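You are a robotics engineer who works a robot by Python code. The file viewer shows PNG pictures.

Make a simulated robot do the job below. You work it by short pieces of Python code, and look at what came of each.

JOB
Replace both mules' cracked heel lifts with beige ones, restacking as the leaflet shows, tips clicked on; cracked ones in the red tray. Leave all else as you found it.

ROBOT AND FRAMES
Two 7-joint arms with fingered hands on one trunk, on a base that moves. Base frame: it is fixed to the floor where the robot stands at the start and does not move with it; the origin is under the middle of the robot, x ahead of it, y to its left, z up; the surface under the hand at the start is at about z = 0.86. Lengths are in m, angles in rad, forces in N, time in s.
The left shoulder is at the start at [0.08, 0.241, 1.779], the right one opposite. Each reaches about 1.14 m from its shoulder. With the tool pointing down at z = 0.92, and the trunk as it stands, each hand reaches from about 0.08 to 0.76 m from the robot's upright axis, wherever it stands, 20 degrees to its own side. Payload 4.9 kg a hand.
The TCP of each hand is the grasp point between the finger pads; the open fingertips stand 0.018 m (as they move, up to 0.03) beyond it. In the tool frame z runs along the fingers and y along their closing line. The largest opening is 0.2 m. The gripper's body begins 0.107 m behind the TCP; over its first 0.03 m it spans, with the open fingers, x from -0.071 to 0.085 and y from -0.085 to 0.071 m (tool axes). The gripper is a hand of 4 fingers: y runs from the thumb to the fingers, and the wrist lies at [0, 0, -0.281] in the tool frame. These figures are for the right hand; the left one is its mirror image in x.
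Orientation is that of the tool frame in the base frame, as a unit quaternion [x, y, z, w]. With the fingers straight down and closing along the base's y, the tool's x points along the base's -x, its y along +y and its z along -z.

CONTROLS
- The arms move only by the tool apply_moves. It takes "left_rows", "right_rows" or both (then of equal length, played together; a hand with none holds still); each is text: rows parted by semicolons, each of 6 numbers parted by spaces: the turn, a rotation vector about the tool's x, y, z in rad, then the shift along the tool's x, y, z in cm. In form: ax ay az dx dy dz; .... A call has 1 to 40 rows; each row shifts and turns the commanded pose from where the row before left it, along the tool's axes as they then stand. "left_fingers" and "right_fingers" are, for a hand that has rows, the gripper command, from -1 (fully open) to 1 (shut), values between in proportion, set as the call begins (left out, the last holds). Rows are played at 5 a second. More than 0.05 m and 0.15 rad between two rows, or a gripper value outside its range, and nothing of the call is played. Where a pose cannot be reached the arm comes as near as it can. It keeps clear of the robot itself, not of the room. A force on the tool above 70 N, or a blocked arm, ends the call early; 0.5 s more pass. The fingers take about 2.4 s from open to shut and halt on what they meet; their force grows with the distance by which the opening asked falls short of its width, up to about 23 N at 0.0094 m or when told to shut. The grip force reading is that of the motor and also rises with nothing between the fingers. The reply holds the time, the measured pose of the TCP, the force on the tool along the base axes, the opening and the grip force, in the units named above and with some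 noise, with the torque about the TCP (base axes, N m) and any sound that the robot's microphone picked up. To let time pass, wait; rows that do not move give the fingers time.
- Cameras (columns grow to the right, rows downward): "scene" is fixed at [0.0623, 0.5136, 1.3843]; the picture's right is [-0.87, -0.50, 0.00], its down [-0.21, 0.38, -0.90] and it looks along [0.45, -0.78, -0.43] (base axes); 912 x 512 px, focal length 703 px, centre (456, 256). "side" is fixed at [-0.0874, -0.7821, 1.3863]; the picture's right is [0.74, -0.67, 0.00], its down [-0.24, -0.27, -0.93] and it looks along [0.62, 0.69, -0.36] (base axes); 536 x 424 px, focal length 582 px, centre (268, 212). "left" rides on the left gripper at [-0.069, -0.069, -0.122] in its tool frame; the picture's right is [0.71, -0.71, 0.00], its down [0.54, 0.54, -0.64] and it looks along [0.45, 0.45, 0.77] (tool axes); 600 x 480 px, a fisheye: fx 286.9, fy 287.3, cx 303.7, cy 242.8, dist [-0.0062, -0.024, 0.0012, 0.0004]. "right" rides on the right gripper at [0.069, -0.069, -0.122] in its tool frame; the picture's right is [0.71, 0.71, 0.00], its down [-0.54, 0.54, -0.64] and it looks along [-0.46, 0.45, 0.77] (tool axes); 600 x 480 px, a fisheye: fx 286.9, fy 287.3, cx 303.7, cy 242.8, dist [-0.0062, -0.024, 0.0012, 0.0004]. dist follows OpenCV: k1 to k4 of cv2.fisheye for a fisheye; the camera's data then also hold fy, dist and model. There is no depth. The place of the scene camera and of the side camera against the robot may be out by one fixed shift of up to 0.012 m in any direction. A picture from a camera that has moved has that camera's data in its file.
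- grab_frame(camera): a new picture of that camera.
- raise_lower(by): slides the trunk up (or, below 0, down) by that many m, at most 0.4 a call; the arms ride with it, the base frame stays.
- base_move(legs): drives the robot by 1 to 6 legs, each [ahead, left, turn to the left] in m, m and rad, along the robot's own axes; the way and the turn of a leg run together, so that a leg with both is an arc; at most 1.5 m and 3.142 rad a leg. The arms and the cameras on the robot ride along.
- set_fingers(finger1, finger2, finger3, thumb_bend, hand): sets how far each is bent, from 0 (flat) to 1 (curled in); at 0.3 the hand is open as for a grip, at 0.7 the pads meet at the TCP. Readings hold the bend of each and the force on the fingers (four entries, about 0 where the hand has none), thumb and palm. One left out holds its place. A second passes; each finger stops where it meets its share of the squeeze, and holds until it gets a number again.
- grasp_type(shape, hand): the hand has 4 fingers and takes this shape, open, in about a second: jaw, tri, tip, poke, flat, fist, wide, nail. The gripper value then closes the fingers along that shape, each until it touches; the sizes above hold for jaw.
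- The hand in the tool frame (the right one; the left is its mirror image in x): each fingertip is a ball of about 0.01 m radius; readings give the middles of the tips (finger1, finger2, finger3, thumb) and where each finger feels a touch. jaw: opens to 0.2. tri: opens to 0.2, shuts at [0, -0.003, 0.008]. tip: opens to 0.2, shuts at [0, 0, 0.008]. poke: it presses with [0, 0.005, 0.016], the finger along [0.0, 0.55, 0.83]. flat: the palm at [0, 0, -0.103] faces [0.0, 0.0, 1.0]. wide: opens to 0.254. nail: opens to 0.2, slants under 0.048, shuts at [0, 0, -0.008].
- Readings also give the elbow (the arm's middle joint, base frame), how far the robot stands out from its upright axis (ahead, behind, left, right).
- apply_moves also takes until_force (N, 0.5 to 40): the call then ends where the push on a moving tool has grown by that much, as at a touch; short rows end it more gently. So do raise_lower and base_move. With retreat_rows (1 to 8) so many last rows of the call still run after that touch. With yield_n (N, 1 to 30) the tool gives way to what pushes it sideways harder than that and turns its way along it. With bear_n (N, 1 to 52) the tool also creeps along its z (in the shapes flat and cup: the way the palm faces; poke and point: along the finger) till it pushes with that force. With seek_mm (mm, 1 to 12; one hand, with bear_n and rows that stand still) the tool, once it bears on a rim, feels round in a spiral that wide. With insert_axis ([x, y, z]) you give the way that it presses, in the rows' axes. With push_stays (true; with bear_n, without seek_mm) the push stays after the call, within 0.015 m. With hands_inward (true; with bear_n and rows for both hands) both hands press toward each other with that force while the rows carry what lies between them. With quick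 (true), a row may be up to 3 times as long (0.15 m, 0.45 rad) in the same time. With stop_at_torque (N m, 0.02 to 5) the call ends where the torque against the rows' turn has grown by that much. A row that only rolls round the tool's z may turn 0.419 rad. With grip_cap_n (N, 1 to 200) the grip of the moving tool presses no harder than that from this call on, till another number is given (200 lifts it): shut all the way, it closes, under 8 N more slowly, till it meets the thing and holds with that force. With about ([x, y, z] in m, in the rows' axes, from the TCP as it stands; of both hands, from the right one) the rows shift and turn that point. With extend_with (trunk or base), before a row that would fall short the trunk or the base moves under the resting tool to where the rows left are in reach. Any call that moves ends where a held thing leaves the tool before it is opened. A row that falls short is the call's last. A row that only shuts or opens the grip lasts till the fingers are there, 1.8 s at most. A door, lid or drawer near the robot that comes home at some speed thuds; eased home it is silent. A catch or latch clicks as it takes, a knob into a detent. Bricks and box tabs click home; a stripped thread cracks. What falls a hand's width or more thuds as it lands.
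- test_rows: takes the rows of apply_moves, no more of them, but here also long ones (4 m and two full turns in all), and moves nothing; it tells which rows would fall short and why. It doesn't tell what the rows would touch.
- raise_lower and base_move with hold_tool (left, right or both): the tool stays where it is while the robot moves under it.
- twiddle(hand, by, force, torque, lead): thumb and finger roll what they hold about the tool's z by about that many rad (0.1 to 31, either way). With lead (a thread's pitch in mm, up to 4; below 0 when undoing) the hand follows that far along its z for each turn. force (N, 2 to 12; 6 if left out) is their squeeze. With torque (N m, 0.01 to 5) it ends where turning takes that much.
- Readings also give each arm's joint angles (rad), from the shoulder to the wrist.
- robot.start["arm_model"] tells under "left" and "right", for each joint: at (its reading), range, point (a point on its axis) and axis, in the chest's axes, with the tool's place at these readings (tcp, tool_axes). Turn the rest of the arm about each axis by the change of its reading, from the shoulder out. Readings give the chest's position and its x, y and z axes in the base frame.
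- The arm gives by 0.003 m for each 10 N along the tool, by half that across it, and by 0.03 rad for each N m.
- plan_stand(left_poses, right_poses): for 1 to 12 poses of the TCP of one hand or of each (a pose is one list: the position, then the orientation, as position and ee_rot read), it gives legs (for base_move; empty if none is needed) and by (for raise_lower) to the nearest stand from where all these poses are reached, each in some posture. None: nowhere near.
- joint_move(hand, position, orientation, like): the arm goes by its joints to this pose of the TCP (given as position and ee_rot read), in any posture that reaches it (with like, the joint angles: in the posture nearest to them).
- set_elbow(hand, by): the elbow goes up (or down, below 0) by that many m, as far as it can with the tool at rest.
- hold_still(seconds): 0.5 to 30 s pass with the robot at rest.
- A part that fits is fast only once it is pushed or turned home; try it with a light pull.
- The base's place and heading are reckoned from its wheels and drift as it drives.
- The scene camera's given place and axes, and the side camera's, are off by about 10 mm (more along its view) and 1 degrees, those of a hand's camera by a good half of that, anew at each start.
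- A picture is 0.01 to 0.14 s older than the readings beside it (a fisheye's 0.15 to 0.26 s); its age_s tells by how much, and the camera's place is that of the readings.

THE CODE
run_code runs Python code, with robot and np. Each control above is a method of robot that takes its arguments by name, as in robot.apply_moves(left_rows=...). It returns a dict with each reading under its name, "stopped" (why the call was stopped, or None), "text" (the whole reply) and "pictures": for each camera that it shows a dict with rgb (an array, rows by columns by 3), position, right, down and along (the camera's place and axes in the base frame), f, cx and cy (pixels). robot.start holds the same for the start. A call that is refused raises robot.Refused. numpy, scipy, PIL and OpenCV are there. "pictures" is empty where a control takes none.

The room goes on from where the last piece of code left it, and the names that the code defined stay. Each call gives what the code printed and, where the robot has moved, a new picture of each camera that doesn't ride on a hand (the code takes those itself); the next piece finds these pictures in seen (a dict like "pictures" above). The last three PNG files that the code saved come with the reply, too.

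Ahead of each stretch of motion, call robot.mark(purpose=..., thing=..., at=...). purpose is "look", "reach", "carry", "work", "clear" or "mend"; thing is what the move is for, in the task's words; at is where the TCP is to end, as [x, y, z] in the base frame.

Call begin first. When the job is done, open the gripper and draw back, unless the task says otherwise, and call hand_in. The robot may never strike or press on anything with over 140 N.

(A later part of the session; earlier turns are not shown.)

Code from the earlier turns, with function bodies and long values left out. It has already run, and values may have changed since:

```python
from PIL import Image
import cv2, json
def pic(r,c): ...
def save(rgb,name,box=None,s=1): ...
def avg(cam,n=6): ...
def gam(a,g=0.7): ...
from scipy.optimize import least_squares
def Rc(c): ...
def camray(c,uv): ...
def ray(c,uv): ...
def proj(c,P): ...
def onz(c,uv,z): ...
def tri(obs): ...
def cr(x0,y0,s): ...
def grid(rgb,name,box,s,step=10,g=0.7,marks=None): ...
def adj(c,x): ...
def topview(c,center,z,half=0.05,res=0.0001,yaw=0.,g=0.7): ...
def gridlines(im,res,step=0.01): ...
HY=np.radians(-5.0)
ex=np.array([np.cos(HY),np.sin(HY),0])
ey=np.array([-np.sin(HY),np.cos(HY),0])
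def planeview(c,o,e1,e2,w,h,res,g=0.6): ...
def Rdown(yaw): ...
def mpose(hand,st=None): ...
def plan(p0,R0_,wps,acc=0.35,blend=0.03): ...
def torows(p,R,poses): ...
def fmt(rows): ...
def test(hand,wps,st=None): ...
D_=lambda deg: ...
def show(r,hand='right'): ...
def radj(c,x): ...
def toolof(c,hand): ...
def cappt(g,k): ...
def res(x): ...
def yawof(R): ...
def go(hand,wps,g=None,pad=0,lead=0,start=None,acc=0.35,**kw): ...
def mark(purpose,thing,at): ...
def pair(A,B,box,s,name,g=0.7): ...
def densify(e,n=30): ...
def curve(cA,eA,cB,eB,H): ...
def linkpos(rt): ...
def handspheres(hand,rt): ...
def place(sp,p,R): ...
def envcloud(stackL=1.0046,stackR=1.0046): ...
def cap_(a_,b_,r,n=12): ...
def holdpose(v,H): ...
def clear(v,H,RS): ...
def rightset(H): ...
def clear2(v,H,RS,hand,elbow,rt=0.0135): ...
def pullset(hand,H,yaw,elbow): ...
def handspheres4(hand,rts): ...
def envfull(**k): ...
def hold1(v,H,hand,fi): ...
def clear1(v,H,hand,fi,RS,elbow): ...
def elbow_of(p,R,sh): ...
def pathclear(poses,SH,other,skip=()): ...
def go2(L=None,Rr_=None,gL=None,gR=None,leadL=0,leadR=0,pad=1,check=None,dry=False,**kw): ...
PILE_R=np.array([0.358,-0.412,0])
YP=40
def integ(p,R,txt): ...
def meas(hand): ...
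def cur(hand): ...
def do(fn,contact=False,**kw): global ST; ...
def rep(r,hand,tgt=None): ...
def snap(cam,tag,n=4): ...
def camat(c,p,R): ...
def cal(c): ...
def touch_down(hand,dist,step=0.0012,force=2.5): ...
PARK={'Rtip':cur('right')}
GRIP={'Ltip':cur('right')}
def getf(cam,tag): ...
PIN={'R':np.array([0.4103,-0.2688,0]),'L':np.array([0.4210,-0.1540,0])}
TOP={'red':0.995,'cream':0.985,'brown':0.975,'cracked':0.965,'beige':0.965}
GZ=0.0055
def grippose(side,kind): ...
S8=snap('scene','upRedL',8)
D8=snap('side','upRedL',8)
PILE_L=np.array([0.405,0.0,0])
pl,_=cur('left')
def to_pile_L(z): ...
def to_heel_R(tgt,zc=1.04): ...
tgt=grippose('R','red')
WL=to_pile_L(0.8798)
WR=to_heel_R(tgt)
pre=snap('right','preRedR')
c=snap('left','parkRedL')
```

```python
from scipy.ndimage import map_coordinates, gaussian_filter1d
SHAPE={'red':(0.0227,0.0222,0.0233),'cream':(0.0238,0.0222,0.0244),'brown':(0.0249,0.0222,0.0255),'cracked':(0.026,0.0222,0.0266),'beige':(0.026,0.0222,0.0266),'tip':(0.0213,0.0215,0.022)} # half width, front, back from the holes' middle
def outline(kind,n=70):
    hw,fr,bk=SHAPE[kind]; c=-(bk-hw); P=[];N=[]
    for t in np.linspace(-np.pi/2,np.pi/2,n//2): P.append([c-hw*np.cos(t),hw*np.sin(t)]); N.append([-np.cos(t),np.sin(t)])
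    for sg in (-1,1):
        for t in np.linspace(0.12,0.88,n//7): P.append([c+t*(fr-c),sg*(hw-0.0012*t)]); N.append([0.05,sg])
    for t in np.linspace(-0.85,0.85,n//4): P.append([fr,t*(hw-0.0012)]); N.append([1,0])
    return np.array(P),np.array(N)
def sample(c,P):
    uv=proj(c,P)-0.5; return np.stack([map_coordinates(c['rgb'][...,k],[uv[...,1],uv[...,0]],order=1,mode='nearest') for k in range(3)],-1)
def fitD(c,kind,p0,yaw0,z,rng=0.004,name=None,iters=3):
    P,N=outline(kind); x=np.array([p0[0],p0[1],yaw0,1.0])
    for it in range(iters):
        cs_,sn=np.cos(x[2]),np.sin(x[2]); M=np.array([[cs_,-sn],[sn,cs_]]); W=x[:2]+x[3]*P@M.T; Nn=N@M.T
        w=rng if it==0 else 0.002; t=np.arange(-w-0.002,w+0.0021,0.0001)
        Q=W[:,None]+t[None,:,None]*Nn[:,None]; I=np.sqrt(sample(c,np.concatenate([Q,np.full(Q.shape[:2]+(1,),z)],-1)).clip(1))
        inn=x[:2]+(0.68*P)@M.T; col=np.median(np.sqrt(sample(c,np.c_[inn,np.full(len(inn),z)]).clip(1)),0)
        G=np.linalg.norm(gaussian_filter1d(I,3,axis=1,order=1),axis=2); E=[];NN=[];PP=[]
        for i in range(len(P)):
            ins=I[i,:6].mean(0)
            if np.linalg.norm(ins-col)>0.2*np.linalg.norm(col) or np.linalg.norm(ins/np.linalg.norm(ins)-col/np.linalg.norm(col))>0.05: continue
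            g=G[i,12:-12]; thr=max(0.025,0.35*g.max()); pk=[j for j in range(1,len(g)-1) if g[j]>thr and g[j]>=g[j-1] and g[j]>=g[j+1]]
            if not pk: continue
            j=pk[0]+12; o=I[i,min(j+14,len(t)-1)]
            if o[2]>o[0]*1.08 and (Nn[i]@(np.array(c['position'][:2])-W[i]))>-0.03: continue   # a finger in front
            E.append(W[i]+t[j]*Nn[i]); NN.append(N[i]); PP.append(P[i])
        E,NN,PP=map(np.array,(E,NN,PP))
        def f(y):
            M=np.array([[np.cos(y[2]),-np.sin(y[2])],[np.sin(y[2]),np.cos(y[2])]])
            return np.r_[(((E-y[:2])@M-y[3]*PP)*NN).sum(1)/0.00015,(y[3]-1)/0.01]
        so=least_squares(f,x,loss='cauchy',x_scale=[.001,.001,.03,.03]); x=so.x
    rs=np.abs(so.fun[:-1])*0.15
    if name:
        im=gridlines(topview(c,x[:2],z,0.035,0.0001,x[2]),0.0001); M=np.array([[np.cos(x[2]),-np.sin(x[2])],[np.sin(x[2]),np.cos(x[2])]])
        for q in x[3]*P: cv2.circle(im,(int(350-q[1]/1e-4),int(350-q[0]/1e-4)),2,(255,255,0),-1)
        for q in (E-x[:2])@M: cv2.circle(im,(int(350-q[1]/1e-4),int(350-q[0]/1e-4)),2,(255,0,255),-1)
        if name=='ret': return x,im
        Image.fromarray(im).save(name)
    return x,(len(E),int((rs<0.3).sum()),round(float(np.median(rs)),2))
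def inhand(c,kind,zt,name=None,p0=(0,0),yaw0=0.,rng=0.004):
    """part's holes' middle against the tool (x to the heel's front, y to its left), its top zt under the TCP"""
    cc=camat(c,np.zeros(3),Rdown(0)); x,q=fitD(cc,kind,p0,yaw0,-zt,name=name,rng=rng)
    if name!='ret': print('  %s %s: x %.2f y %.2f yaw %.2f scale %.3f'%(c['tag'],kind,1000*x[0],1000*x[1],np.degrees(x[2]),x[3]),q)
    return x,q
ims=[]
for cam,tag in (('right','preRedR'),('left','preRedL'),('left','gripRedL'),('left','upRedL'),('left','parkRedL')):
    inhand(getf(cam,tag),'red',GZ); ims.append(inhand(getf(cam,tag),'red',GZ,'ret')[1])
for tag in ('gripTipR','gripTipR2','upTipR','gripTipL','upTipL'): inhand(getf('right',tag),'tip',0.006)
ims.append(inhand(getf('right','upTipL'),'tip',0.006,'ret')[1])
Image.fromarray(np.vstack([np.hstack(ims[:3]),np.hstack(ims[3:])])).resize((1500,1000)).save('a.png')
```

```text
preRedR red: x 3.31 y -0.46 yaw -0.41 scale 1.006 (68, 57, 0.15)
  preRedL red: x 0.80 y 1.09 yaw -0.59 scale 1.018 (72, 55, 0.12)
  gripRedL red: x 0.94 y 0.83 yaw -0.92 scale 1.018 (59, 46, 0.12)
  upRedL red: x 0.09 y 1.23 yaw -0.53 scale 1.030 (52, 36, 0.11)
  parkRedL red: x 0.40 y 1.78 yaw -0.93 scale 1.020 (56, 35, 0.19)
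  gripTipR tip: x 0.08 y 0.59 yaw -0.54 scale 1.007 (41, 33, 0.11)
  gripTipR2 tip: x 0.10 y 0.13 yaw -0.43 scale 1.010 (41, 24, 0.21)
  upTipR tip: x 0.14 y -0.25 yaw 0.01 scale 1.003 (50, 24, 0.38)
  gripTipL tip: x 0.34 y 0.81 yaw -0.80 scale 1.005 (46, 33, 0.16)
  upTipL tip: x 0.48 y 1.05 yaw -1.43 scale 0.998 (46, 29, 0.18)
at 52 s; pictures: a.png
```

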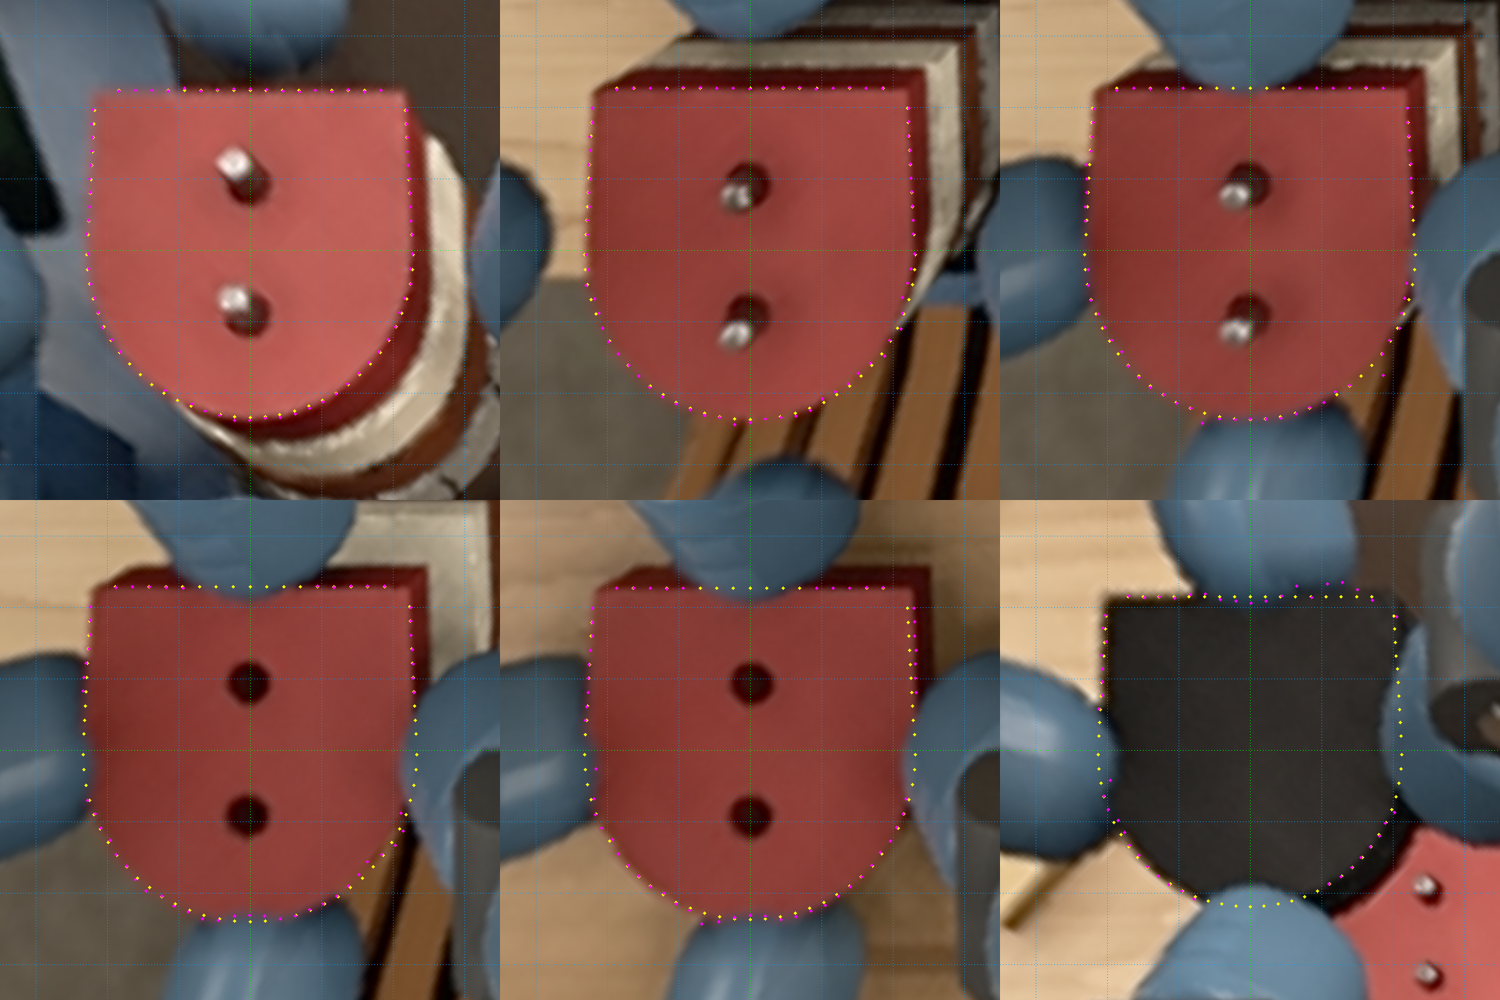

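```python
PARK['Lred']=cur('left')
pr,Rr1=cur('right'); pl,_=cur('left')
tgt=pr+0.0024*ex-0.0004*ey
mark('reach',"right mule's red lift",tgt)
r=go2(None,[(tgt,None,0.03)],gL=0.38,pad=1)
def close_and(hand,cap,other=None,n=6):
    """one hand shuts, the other follows its path"""
    oh='left' if hand=='right' else 'right'; k={}
    if other:
        p,R=cur(oh); rows=torows(p,R,plan(p,R,other)); rows+= [np.zeros(6)]*max(0,n-len(rows)); k[oh+'_rows']=fmt(rows); n=len(rows)
    k[hand+'_rows']=fmt([np.zeros(6)]*n); k[hand+'_fingers']=1.0
    r=do(robot.apply_moves,grip_cap_n=cap,**k); rep(r,hand); return r
r=close_and('right',9,[(pl+[0,0,0.03],None,0.1),(np.array([0.406,-0.003,1.0]),None,0.22)],n=7)
GRIP['Rred']=cur('right'); c=snap('right','gripRedR'); inhand(c,'red',GZ); pair(pre,c,(230,130,380,290),4.8,'r0.png')
c=snap('left','overRedL'); x_,q=fitD(cal(c),'red',PILE_L,HY,0.8707,name='a.png'); print(x_,np.degrees(x_[2]),q,PARK['Lred'][0])
```

```text
right t 53.8 stop=None est [ 0.411  -0.2693  1.0006] meas-est [-1.4  1.3 -0.3] err [-0.  0. -0.] yaw -4.95 tilt [ 0.0004 -0.0012]
   F [0.2, 1.4, 0.1] mean None T [-0.02, -0.01, 0.01] w 0.0606 gf 0.1 ff [0.1, 0.1, 0.0, 0.0, 0.1, 0.1]
   tips [[0.0398, -0.0004, 0.0081], [0.0001, 0.04, 0.0074], [-0.0403, 0.0, 0.0077], [0.0, -0.0399, 0.0086]] 
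   touch None
right t 55.7 stop=None est [ 0.411  -0.2693  1.0006] meas-est [-0.9  0.8 -0.7] err None yaw -4.95 tilt [ 0.0004 -0.0012]
   F [0.1, -0.5, 0.1] mean None T [-0.03, -0.03, 0.03] w 0.0402 gf 8.5 ff [9.4, 6.7, 9.4, 0.0, 7.7, 0.1]
   tips [[0.0288, 0.0002, 0.0095], [-0.0006, 0.0299, 0.0061], [-0.0315, -0.0005, 0.0085], [0.0, -0.0294, 0.0085]] 
   touch [[0.0218, 0.0003, 0.0088], [-0.0002, 0.0228, 0.0064], [-0.0239, 0.0002, 0.0086], [-0.0012, -0.0215, 0.0076]]
  gripRedR red: x 2.11 y 0.97 yaw -0.31 scale 1.010 (55, 43, 0.16)
[ 0.4073  0.0006 -0.0848  0.9964] -4.8590083764963525 (72, 59, 0.11) [0.4056 0.     0.8802]
at 56 s; pictures: scene, side, r0.png, a.png
```

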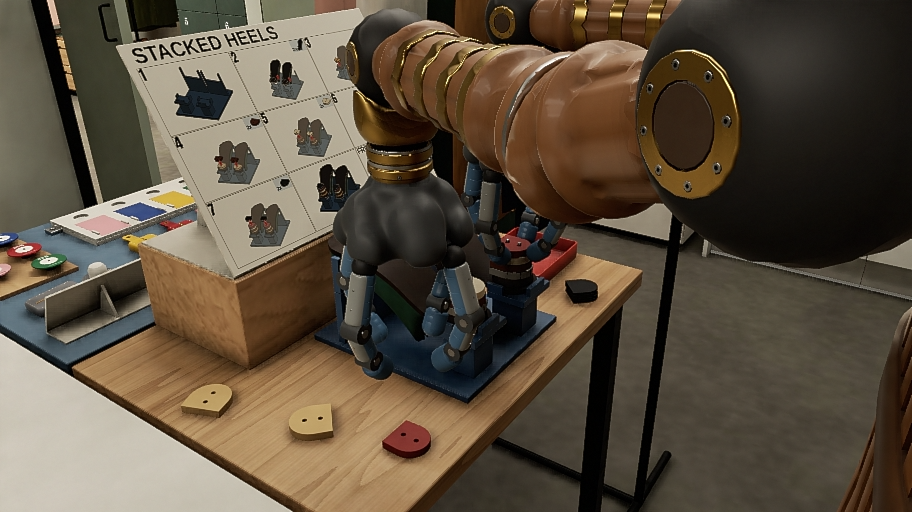

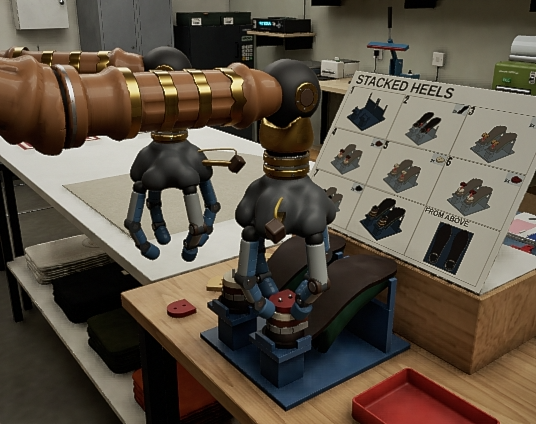

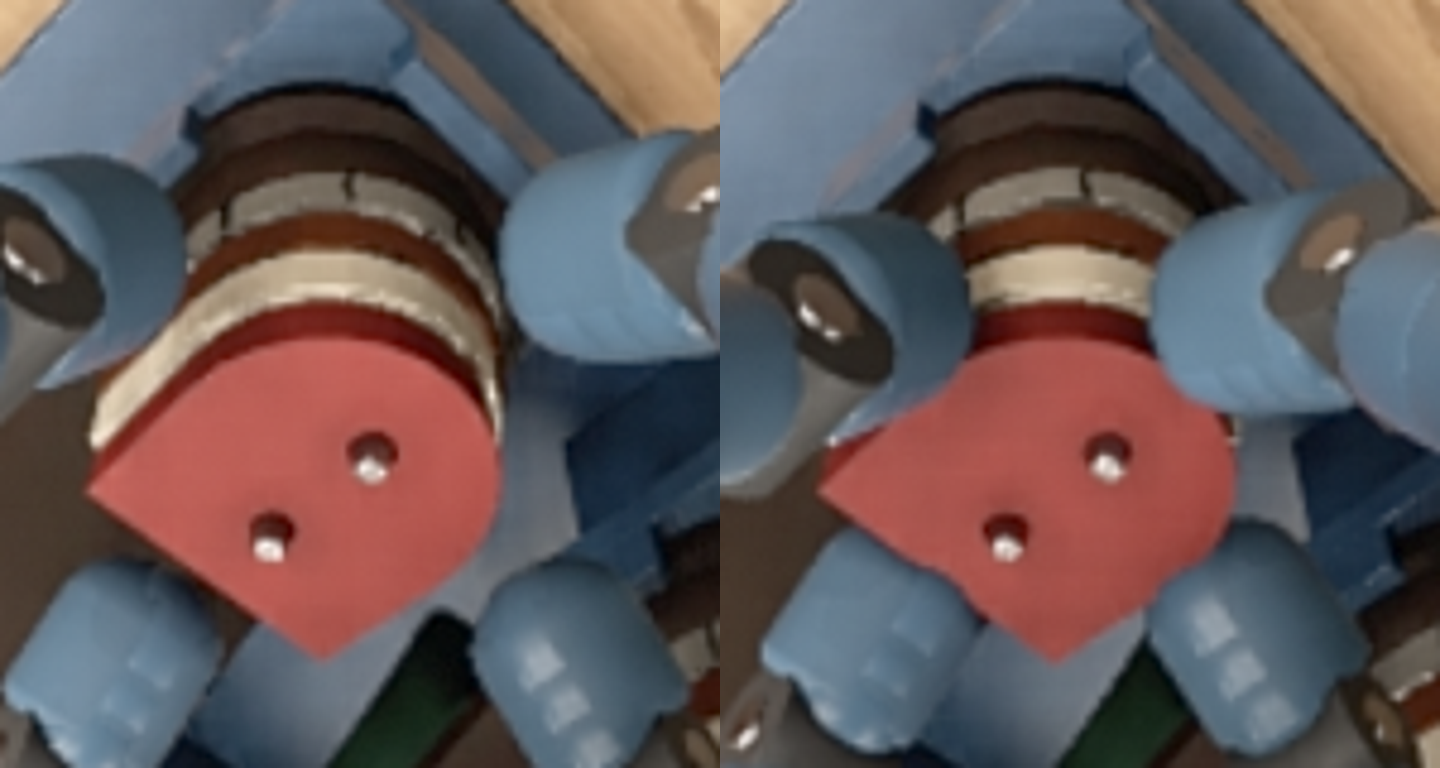

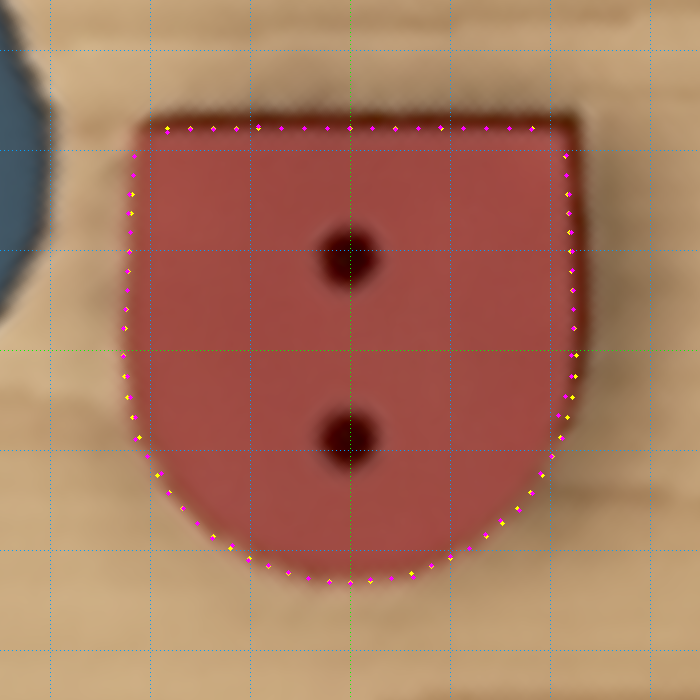

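```python
PIN['R']=PIN['R']+0.002*ex
ZB={'left':0.001,'right':0.0}
def off_pins(hand):
    p,_=cur(hand); return [(np.array([p[0],p[1],1.038]),None,0.055,0.012)]
def to_pile(hand,z):
    if hand=='left':
        P=PILE_L+[0.0005,0,0]; return off_pins(hand)+[(np.array([0.407,-0.015,1.035]),None,0.22,0.05),(P+[0,0,z+0.025],Rdown(HY),0.2),(P+[0,0,z],None,0.04)]
    P=np.array([0.3587,-0.4129,0]); return off_pins(hand)+[(np.array([0.364,-0.398,1.035]),D_(30),0.22,0.05),(P+[0,0,z+0.03],D_(YP),0.2),(P+[0,0,z],None,0.04)]
def to_heel(hand,tgt,zc=1.042):
    sg=1 if hand=='left' else -1
    return [(np.array([tgt[0]-0.003,tgt[1]+sg*0.012,zc]),Rdown(HY),0.2,0.02),(np.array([tgt[0],tgt[1],zc-0.012]),None,0.1,0.006),(tgt,None,0.07)]
SLg,SRg,SLo,SRo=[handspheres4(h,[rt]*4) for rt in (0.031,0.043) for h in ('left','right')]
tgt=grippose('L','cream')+[0,0,ZB['left']]
WR=to_pile('right',0.8948); WL=to_heel('left',tgt)
go2(WL,WR,gL=0.37,leadL=6,check=(SLo,SRg),dry=True)
mark('carry',"right mule's red lift",WR[-1][0])
r=go2(WL,WR,gL=0.37,leadL=6,pad=2)
pre=snap('left','preCreamL'); inhand(pre,'cream',GZ-0.001,'a.png')
c=snap('right','parkRedR'); inhand(c,'red',GZ); grid(c['rgb'],'r0.png',(230,140,390,290),6,10)
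```

```text
rows 18 hand-hand [92, 93, 95, 100, 113, 141, 166, 180, 177, 165, 137, 121, 114, 114, 114, 114, 114, 114]
env [(55, -5), (55, 2), (55, 12), (55, 19), (55, 21), (55, 20), (50, 33), (36, 56), (19, 64), (11, 66), (21, 57), (22, 44), (14, 36), (6, 30), (4, 25), (5, 20), (5, 14), (5, 14)]
every row is in reach
left t 59.8 stop=None est [ 0.4202 -0.1527  0.9914] meas-est [-0.1 -0.1 -0.1] err [-0.1 -0.1 -0.1] yaw -5.07 tilt [ 0.0001 -0.    ]
   F [0.9, 0.0, -0.8] mean [0.07, 0.12, 0.39] T [0.04, -0.01, 0.0] w 0.0626 gf 0.1 ff [0.1, 0.0, 0.1, 0.0, 0.1, 0.0]
   tips [[-0.0411, 0.0005, 0.0078], [-0.0004, 0.0423, 0.0095], [0.0412, -0.0009, 0.0091], [0.0002, -0.0414, 0.0083]] 
   touch None
right t 59.8 stop=None est [ 0.3584 -0.4128  0.8943] meas-est [-0.2  0.1 -0.5] err [-0.3  0.1 -0.5] yaw 40.03 tilt [0.0014 0.0003]
   F [-0.7, 0.2, 0.2] mean [-0.45, -0.34, -0.3] T [0.03, -0.03, -0.02] w 0.0402 gf 9.2 ff [9.2, 7.1, 9.7, 0.0, 7.3, 0.0]
   tips [[0.0288, 0.0002, 0.0095], [-0.0006, 0.0299, 0.0061], [-0.0316, 0.0008, 0.0089], [0.0, -0.0294, 0.0085]] 
   touch [[0.022, 0.0013, 0.0094], [-0.001, 0.0231, 0.0067], [-0.0236, 0.0004, 0.0088], [-0.0008, -0.0218, 0.0082]]
  preCreamL cream: x 1.38 y 0.28 yaw -0.06 scale 1.009 (69, 57, 0.09)
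  parkRedR red: x 2.06 y 1.06 yaw 0.21 scale 1.006 (63, 41, 0.21)
at 60 s; pictures: scene, side, a.png, r0.png
```

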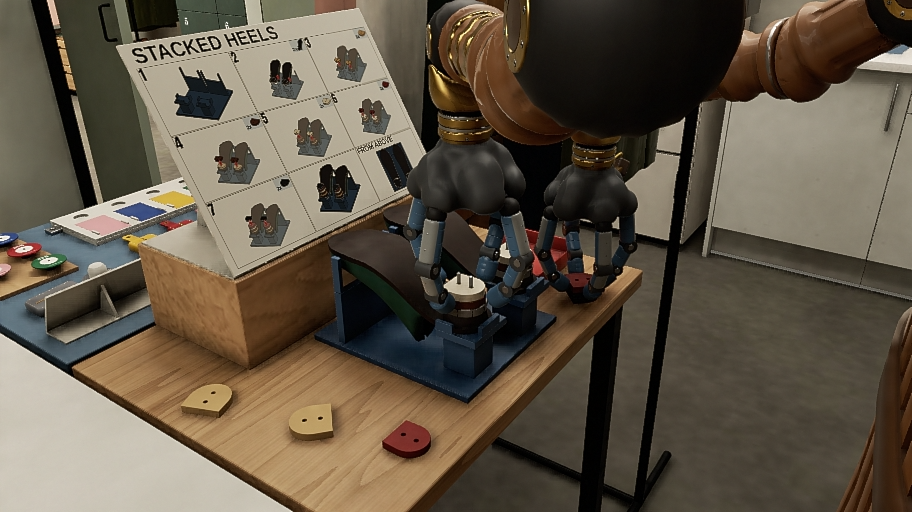

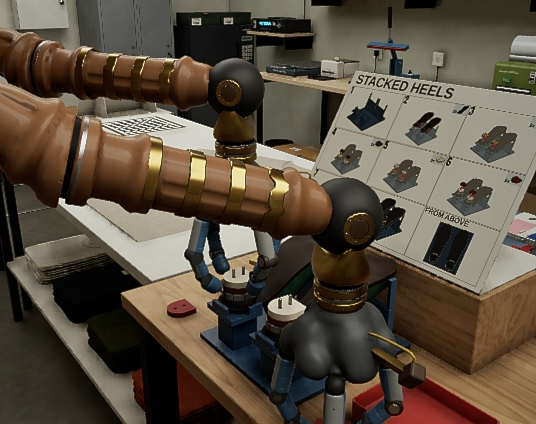

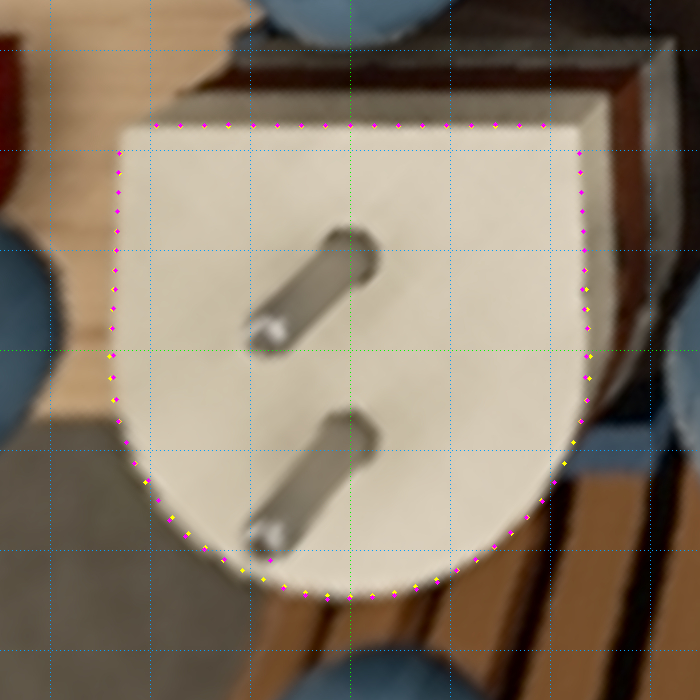

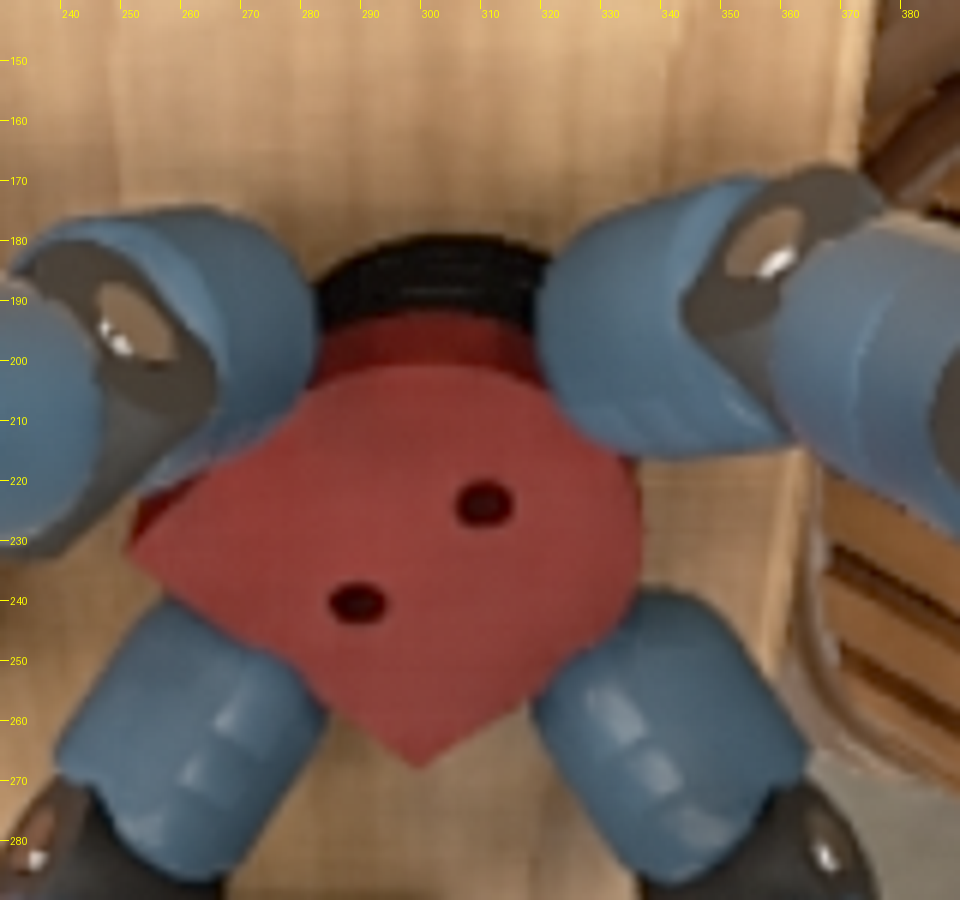

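```python
def swap(closer,cap,gopen,wait):
    oh='left' if closer=='right' else 'right'; p,R=cur(oh)
    rows=[np.zeros(6)]*2+torows(p,R,plan(p,R,[(p+[0,0,0.035],None,0.12)]+wait)); n=max(len(rows),8); rows+=[np.zeros(6)]*(n-len(rows))
    r=do(robot.apply_moves,grip_cap_n=cap,**{oh+'_rows':fmt(rows),oh+'_fingers':gopen,closer+'_rows':fmt([np.zeros(6)]*n),closer+'_fingers':1.0}); rep(r,closer); return r
WAIT={'left':[(np.array([0.406,-0.005,1.0]),None,0.22)],'right':[(np.array([0.36,-0.41,1.0]),D_(30),0.22)]}
def held(r,hand):
    ff=r[hand+'_finger forces']; return sum(f>3 for f in ff)>=4
PARK['Rred']=cur('right')
mark('reach',"left mule's cream lift",cur('left')[0])
r=swap('left',9,0.37,WAIT['right'])
GRIP['Lcream']=cur('left'); c=snap('left','gripCreamL'); inhand(c,'cream',GZ-0.001)
c=snap('right','overRedR'); x_,q=fitD(cal(c),'red',PILE_R,np.radians(YP),0.8886,rng=0.005); print(x_,np.degrees(x_[2]),q)
assert held(r,'left')
tgt=grippose('R','cream')
WL=to_pile('left',0.8875); WR=to_heel('right',tgt)
mark('carry',"left mule's cream lift",WL[-1][0])
r=go2(WL,WR,leadR=7,pad=2,check=(SLg,SRo))
pre=snap('right','preCreamR'); inhand(pre,'cream',GZ,'a.png')
c=snap('left','parkCreamL'); inhand(c,'cream',GZ-0.001); grid(c['rgb'],'l0.png',(230,130,390,290),6,10)
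```

```text
left t 62.9 stop=None est [ 0.4202 -0.1527  0.9914] meas-est [ 0.2 -0.3 -0.3] err None yaw -5.07 tilt [ 0.0001 -0.    ]
   F [-1.3, -0.3, 0.4] mean None T [0.01, 0.02, 0.02] w 0.0425 gf 8.8 ff [6.9, 9.9, 7.1, 0.0, 9.9, 0.0]
   tips [[-0.0321, -0.0006, 0.0068], [-0.0002, 0.0324, 0.008], [0.0298, 0.0008, 0.0081], [-0.0003, -0.0306, 0.0084]] 
   touch [[-0.0243, 0.0003, 0.0072], [-0.0004, 0.0252, 0.0076], [0.0232, 0.001, 0.0079], [-0.0016, -0.0223, 0.0085]]
  gripCreamL cream: x 1.29 y 1.11 yaw -0.23 scale 1.010 (57, 42, 0.1)
[ 0.3592 -0.4121  0.6969  0.9913] 39.930172137853695 (72, 53, 0.19)
rows 19 hand-hand [120, 120, 121, 123, 130, 149, 180, 207, 205, 182, 152, 122, 103, 94, 92, 90, 88, 88, 88]
env [(-6, 73), (-5, 73), (4, 73), (14, 73), (21, 73), (21, 73), (23, 73), (45, 68), (54, 55), (48, 28), (44, 11), (34, 20), (29, 23), (21, 16), (13, 7), (7, 6), (7, 6), (7, 6), (7, 6)]
left t 67.1 stop=None est [0.4053 0.0004 0.887 ] meas-est [-0.2  0.3 -0.5] err [-0.2  0.4 -0.5] yaw -5.05 tilt [-0.0002  0.0001]
   F [-0.8, 0.3, -1.0] mean [-0.13, -0.19, -0.03] T [-0.03, 0.02, -0.01] w 0.0418 gf 9.1 ff [7.5, 11.0, 6.1, 0.1, 10.2, 0.0]
   tips [[-0.0311, 0.0001, 0.0086], [0.0001, 0.031, 0.0087], [0.0297, 0.0001, 0.0072], [-0.0003, -0.0306, 0.0084]] 
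   touch [[-0.0237, -0.0001, 0.0075], [-0.0013, 0.0242, 0.0076], [0.0226, 0.0017, 0.0082], [-0.0006, -0.0224, 0.0084]]
right t 67.1 stop=None est [ 0.411  -0.2684  0.9905] meas-est [0.  0.5 0. ] err [0.  0.5 0. ] yaw -4.98 tilt [-0.0003  0.0009]
   F [0.8, -0.1, 0.2] mean [-0.07, 0.02, -0.26] T [-0.01, 0.02, 0.0] w 0.0629 gf 0.1 ff [0.1, 0.1, 0.0, 0.1, 0.1, 0.1]
   tips [[0.0413, -0.0001, 0.0088], [-0.0004, 0.0408, 0.0078], [-0.0413, 0.0, 0.0081], [0.0002, -0.0413, 0.0076]] 
   touch None
  preCreamR cream: x 0.61 y -0.28 yaw 0.28 scale 1.020 (66, 46, 0.15)
  parkCreamL cream: x 1.59 y 0.95 yaw -0.53 scale 1.002 (59, 42, 0.12)
at 67 s; pictures: scene, side, a.png, l0.png
```

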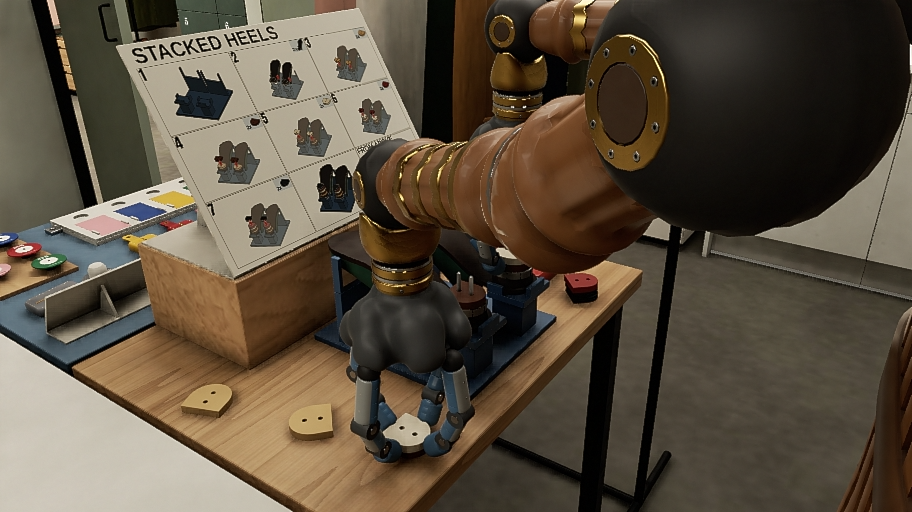

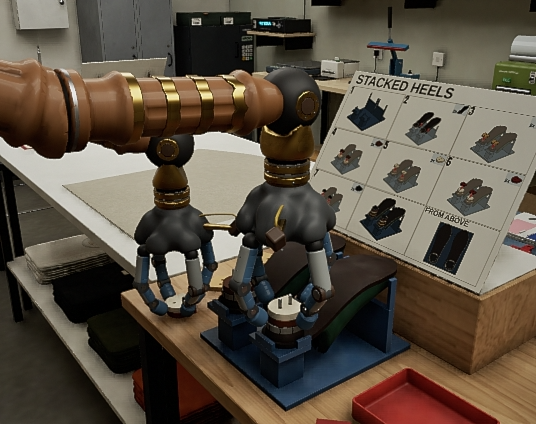

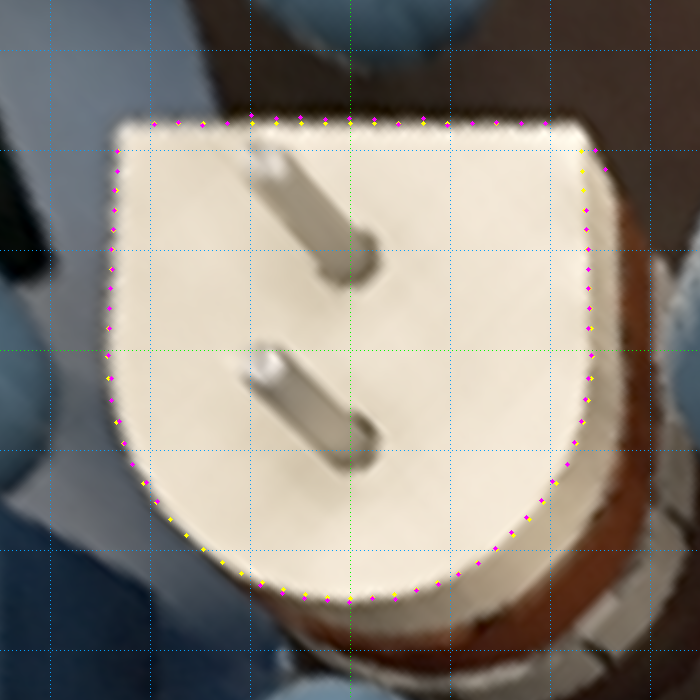

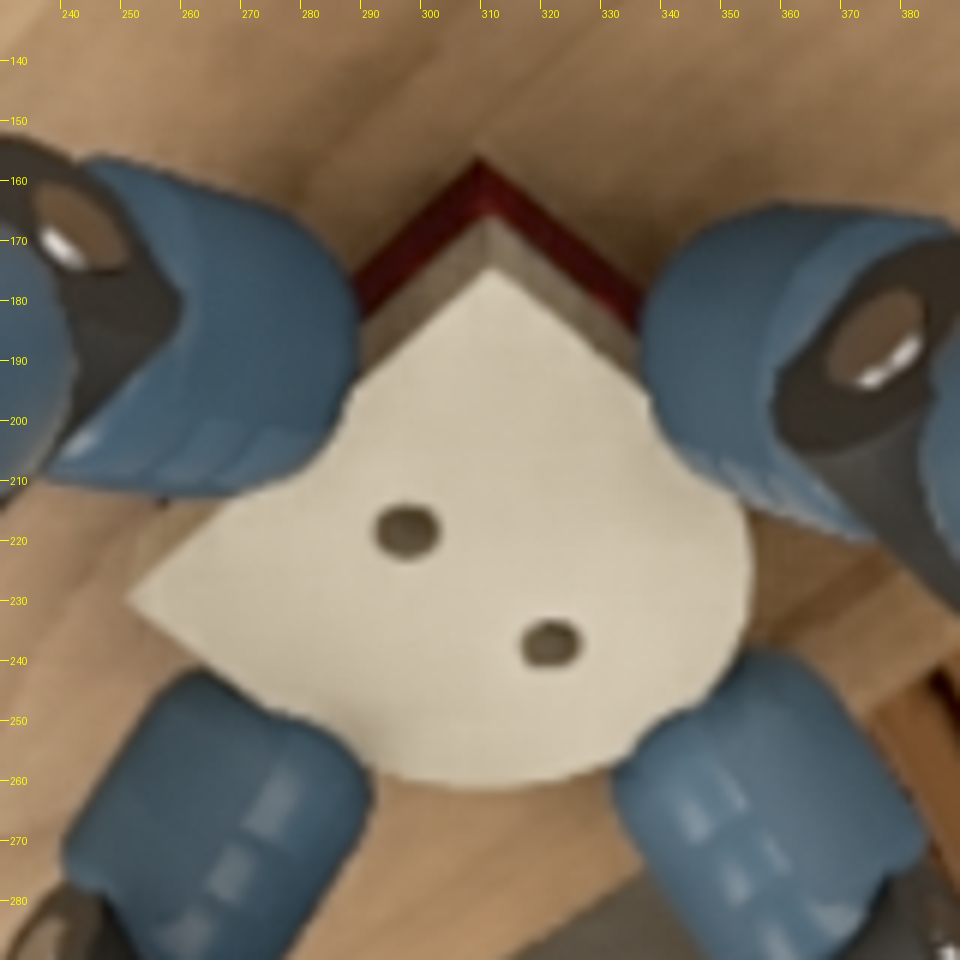

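```python
PARK['Lcream']=cur('left')
mark('reach',"right mule's cream lift",cur('right')[0])
r=swap('right',9,0.35,WAIT['left'])
GRIP['Rcream']=cur('right'); c=snap('right','gripCreamR'); inhand(c,'cream',GZ)
c=snap('left','overCreamL'); x_,q=fitD(cal(c),'cream',PILE_L,HY,0.8807,rng=0.005); print(x_,np.degrees(x_[2]),q)
assert held(r,'right')
tgt=grippose('L','brown')+[0,0,ZB['left']]
WR=to_pile('right',0.9043); WL=to_heel('left',tgt)
mark('carry',"right mule's cream lift",WR[-1][0])
r=go2(WL,WR,leadL=7,pad=2,check=(SLo,SRg))
pre=snap('left','preBrownL'); inhand(pre,'brown',GZ-0.001,'a.png')
c=snap('right','parkCreamR'); inhand(c,'cream',GZ); grid(c['rgb'],'r0.png',(230,130,390,290),6,10)
```

```text
right t 70.1 stop=None est [ 0.411  -0.2684  0.9905] meas-est [-0.3  0.4  0. ] err None yaw -4.98 tilt [-0.0003  0.0009]
   F [-1.3, -0.2, -1.0] mean None T [0.02, 0.03, -0.01] w 0.0429 gf 9.0 ff [8.2, 8.0, 6.9, 0.0, 8.8, 0.0]
   tips [[0.0317, -0.0007, 0.0073], [-0.0002, 0.0301, 0.0079], [-0.0301, 0.0005, 0.0069], [-0.0002, -0.0304, 0.0081]] 
   touch [[0.0239, 0.0008, 0.0078], [-0.0015, 0.0238, 0.0072], [-0.023, 0.0, 0.0073], [-0.0004, -0.0242, 0.008]]
  gripCreamR cream: x 1.40 y 1.05 yaw -0.22 scale 1.027 (56, 39, 0.18)
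[ 0.407   0.0027 -0.0949  1.0247] -5.435375693099378 (72, 50, 0.17)
rows 20 hand-hand [89, 89, 90, 92, 96, 109, 136, 161, 176, 175, 165, 139, 122, 114, 114, 114, 114, 114, 114, 114]
env [(54, -5), (54, -4), (54, 2), (54, 12), (54, 19), (54, 21), (54, 21), (49, 31), (35, 54), (20, 63), (11, 66), (21, 58), (23, 50), (15, 42), (7, 37), (4, 31), (4, 27), (4, 23), (4, 23), (4, 23)]
left t 74.4 stop=None est [ 0.42   -0.1527  0.9815] meas-est [ 0.2 -0.2  0. ] err [ 0.1 -0.2  0. ] yaw -5.07 tilt [-0.0001 -0.    ]
   F [-0.1, 0.0, -0.8] mean [-0.35, -0.35, 0.0] T [-0.01, 0.01, -0.05] w 0.0658 gf 0.1 ff [0.1, 0.0, 0.0, 0.0, 0.0, 0.0]
   tips [[-0.0431, 0.0003, 0.009], [0.0004, 0.0414, 0.0085], [0.0427, 0.0, 0.0078], [-0.0005, -0.0426, 0.0078]] 
   touch None
right t 74.4 stop=None est [ 0.3589 -0.413   0.9041] meas-est [ 0.2 -0.  -0.2] err [ 0.2 -0.1 -0.2] yaw 39.98 tilt [-0.0002 -0.0002]
   F [0.1, 0.1, 0.4] mean [-0.05, -0.21, -0.19] T [-0.02, 0.02, -0.01] w 0.0433 gf 8.5 ff [8.5, 8.6, 7.6, 0.1, 9.3, 0.0]
   tips [[0.0317, -0.0007, 0.0073], [-0.0002, 0.0301, 0.0079], [-0.0295, 0.0007, 0.0072], [0.0007, -0.0295, 0.0078]] 
   touch [[0.025, -0.0005, 0.0077], [-0.0019, 0.0239, 0.0086], [-0.0227, 0.0005, 0.0081], [-0.0007, -0.0231, 0.0086]]
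  preBrownL brown: x 1.33 y 0.35 yaw 0.10 scale 1.005 (63, 48, 0.1)
  parkCreamR cream: x 1.70 y 1.31 yaw -0.24 scale 1.021 (63, 45, 0.12)
at 74 s; pictures: scene, side, a.png, r0.png
```

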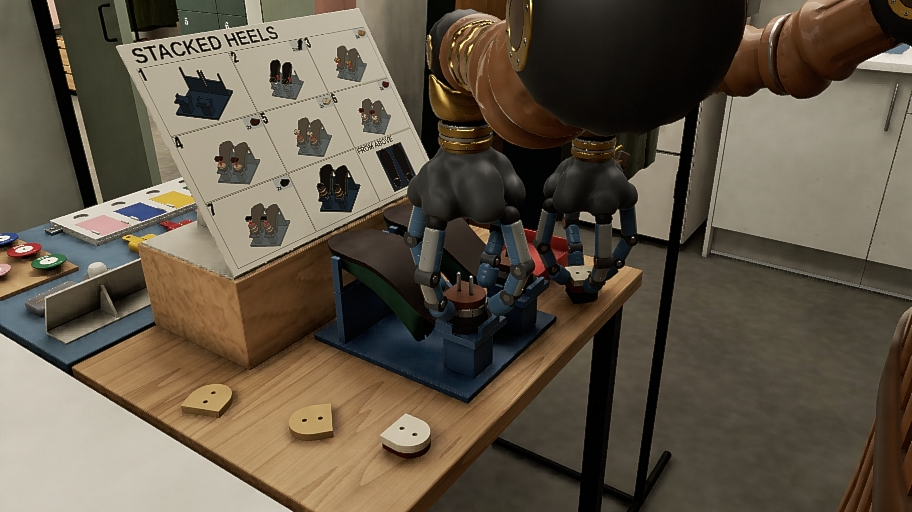

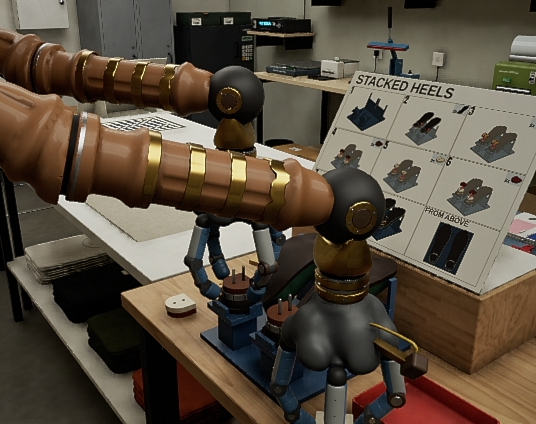

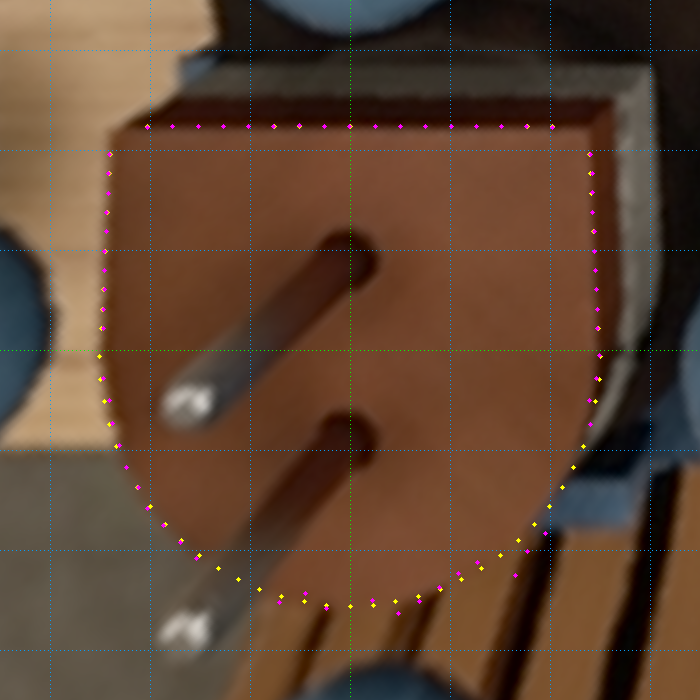

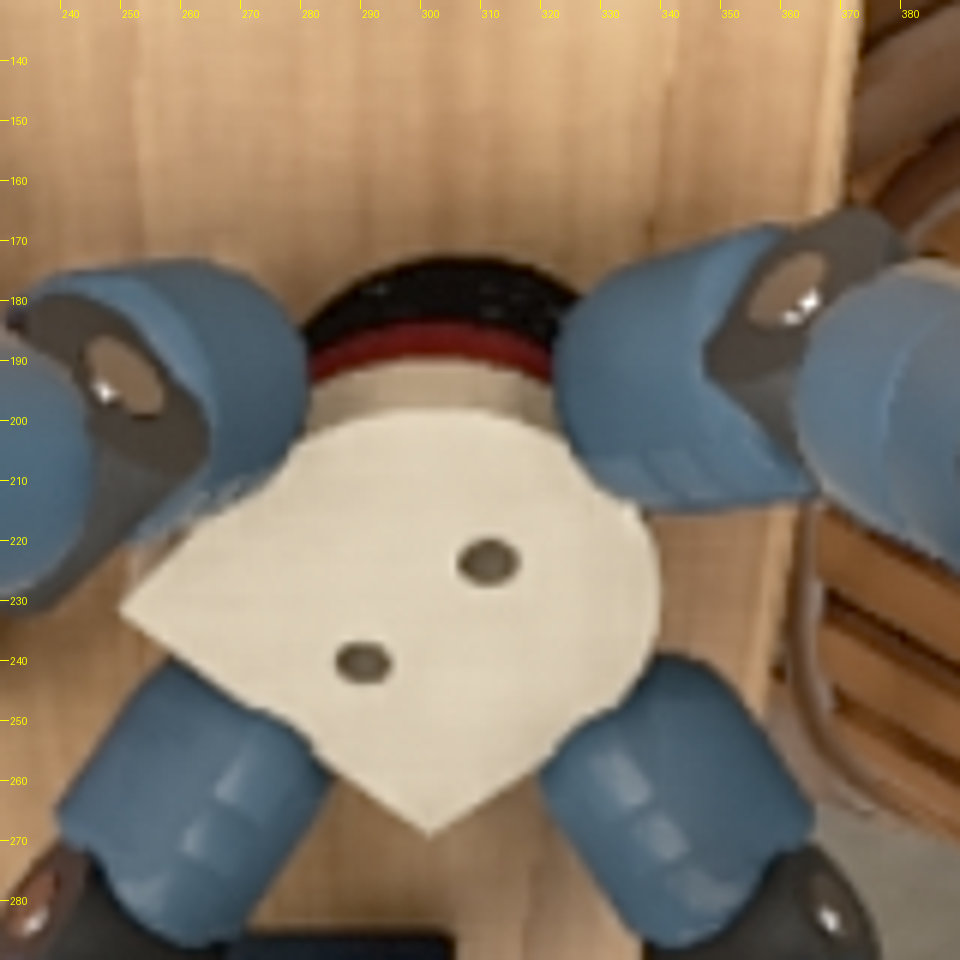

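```python
PARK['Rcream']=cur('right')
mark('reach',"left mule's brown lift",cur('left')[0])
r=swap('left',9,0.35,WAIT['right'])
GRIP['Lbrown']=cur('left'); c=snap('left','gripBrownL'); inhand(c,'brown',GZ-0.001)
c=snap('right','overCreamR'); x_,q=fitD(cal(c),'cream',PILE_R,np.radians(YP),0.8986,rng=0.005); print(x_,np.degrees(x_[2]),q)
assert held(r,'left')
tgt=grippose('R','brown')
WL=to_pile('left',0.8972); WR=to_heel('right',tgt)
mark('carry',"left mule's brown lift",WL[-1][0])
r=go2(WL,WR,leadR=8,pad=2,check=(SLg,SRo))
pre=snap('right','preBrownR'); inhand(pre,'brown',GZ,'a.png')
c=snap('left','parkBrownL'); inhand(c,'brown',GZ-0.001); grid(c['rgb'],'l0.png',(230,130,390,290),6,10)
```

```text
left t 77.9 stop=None est [ 0.42   -0.1527  0.9815] meas-est [ 0.3 -0.1  0.1] err None yaw -5.07 tilt [-0.0001 -0.    ]
   F [0.2, -1.3, -0.1] mean None T [-0.02, -0.01, -0.01] w 0.0444 gf 9.4 ff [8.3, 7.0, 7.4, 0.1, 8.4, 0.0]
   tips [[-0.0308, 0.0003, 0.0084], [0.0007, 0.0335, 0.0088], [0.0312, -0.0002, 0.0077], [-0.0001, -0.0311, 0.0084]] 
   touch [[-0.0235, -0.0008, 0.0087], [-0.0008, 0.0261, 0.0078], [0.0242, 0.0012, 0.0077], [-0.0008, -0.0242, 0.0076]]
  gripBrownL brown: x 1.17 y 1.27 yaw -0.39 scale 1.013 (42, 32, 0.11)
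[ 0.3598 -0.413   0.6876  1.0084] 39.39665649249188 (70, 45, 0.18)
rows 21 hand-hand [121, 120, 120, 121, 123, 130, 148, 177, 205, 205, 184, 156, 124, 103, 92, 90, 89, 87, 87, 87, 87]
env [(-6, 73), (-6, 73), (-4, 73), (5, 73), (14, 73), (20, 73), (21, 73), (22, 73), (44, 69), (54, 57), (50, 30), (44, 12), (39, 19), (34, 24), (30, 17), (22, 9), (17, 6), (17, 7), (17, 6), (17, 6), (17, 6)]
left t 82.2 stop=None est [0.4056 0.0001 0.8974] meas-est [0.1 0.1 0.2] err [0.1 0.1 0.2] yaw -5.09 tilt [-0.0002 -0.0004]
   F [-0.6, 0.6, -0.5] mean [0.2, -0.03, -0.34] T [0.04, 0.04, -0.01] w 0.0437 gf 8.9 ff [8.4, 7.4, 6.9, 0.0, 8.0, 0.1]
   tips [[-0.0308, 0.0003, 0.0084], [-0.0005, 0.0328, 0.0085], [0.0312, -0.0002, 0.0077], [-0.0001, -0.0311, 0.0084]] 
   touch [[-0.0244, -0.0005, 0.008], [-0.0011, 0.0261, 0.0077], [0.0239, 0.0013, 0.0075], [-0.0011, -0.0242, 0.0087]]
right t 82.2 stop=None est [ 0.4105 -0.2685  0.9809] meas-est [-0.   0.4  0.4] err [-0.   0.4  0.4] yaw -5.07 tilt [0.0005 0.0007]
   F [-0.1, -0.4, 0.0] mean [-0.07, -0.01, 0.14] T [-0.02, 0.02, -0.02] w 0.0637 gf 0.0 ff [0.0, 0.0, 0.1, 0.0, 0.1, 0.1]
   tips [[0.0417, 0.0003, 0.0074], [0.0006, 0.0414, 0.0076], [-0.0417, 0.0008, 0.0083], [0.0005, -0.0416, 0.0085]] 
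   touch None
  preBrownR brown: x 0.77 y -0.74 yaw -0.19 scale 1.006 (66, 50, 0.12)
  parkBrownL brown: x 1.33 y 1.31 yaw -0.90 scale 1.010 (55, 45, 0.11)
at 82 s; pictures: scene, side, a.png, l0.png
```

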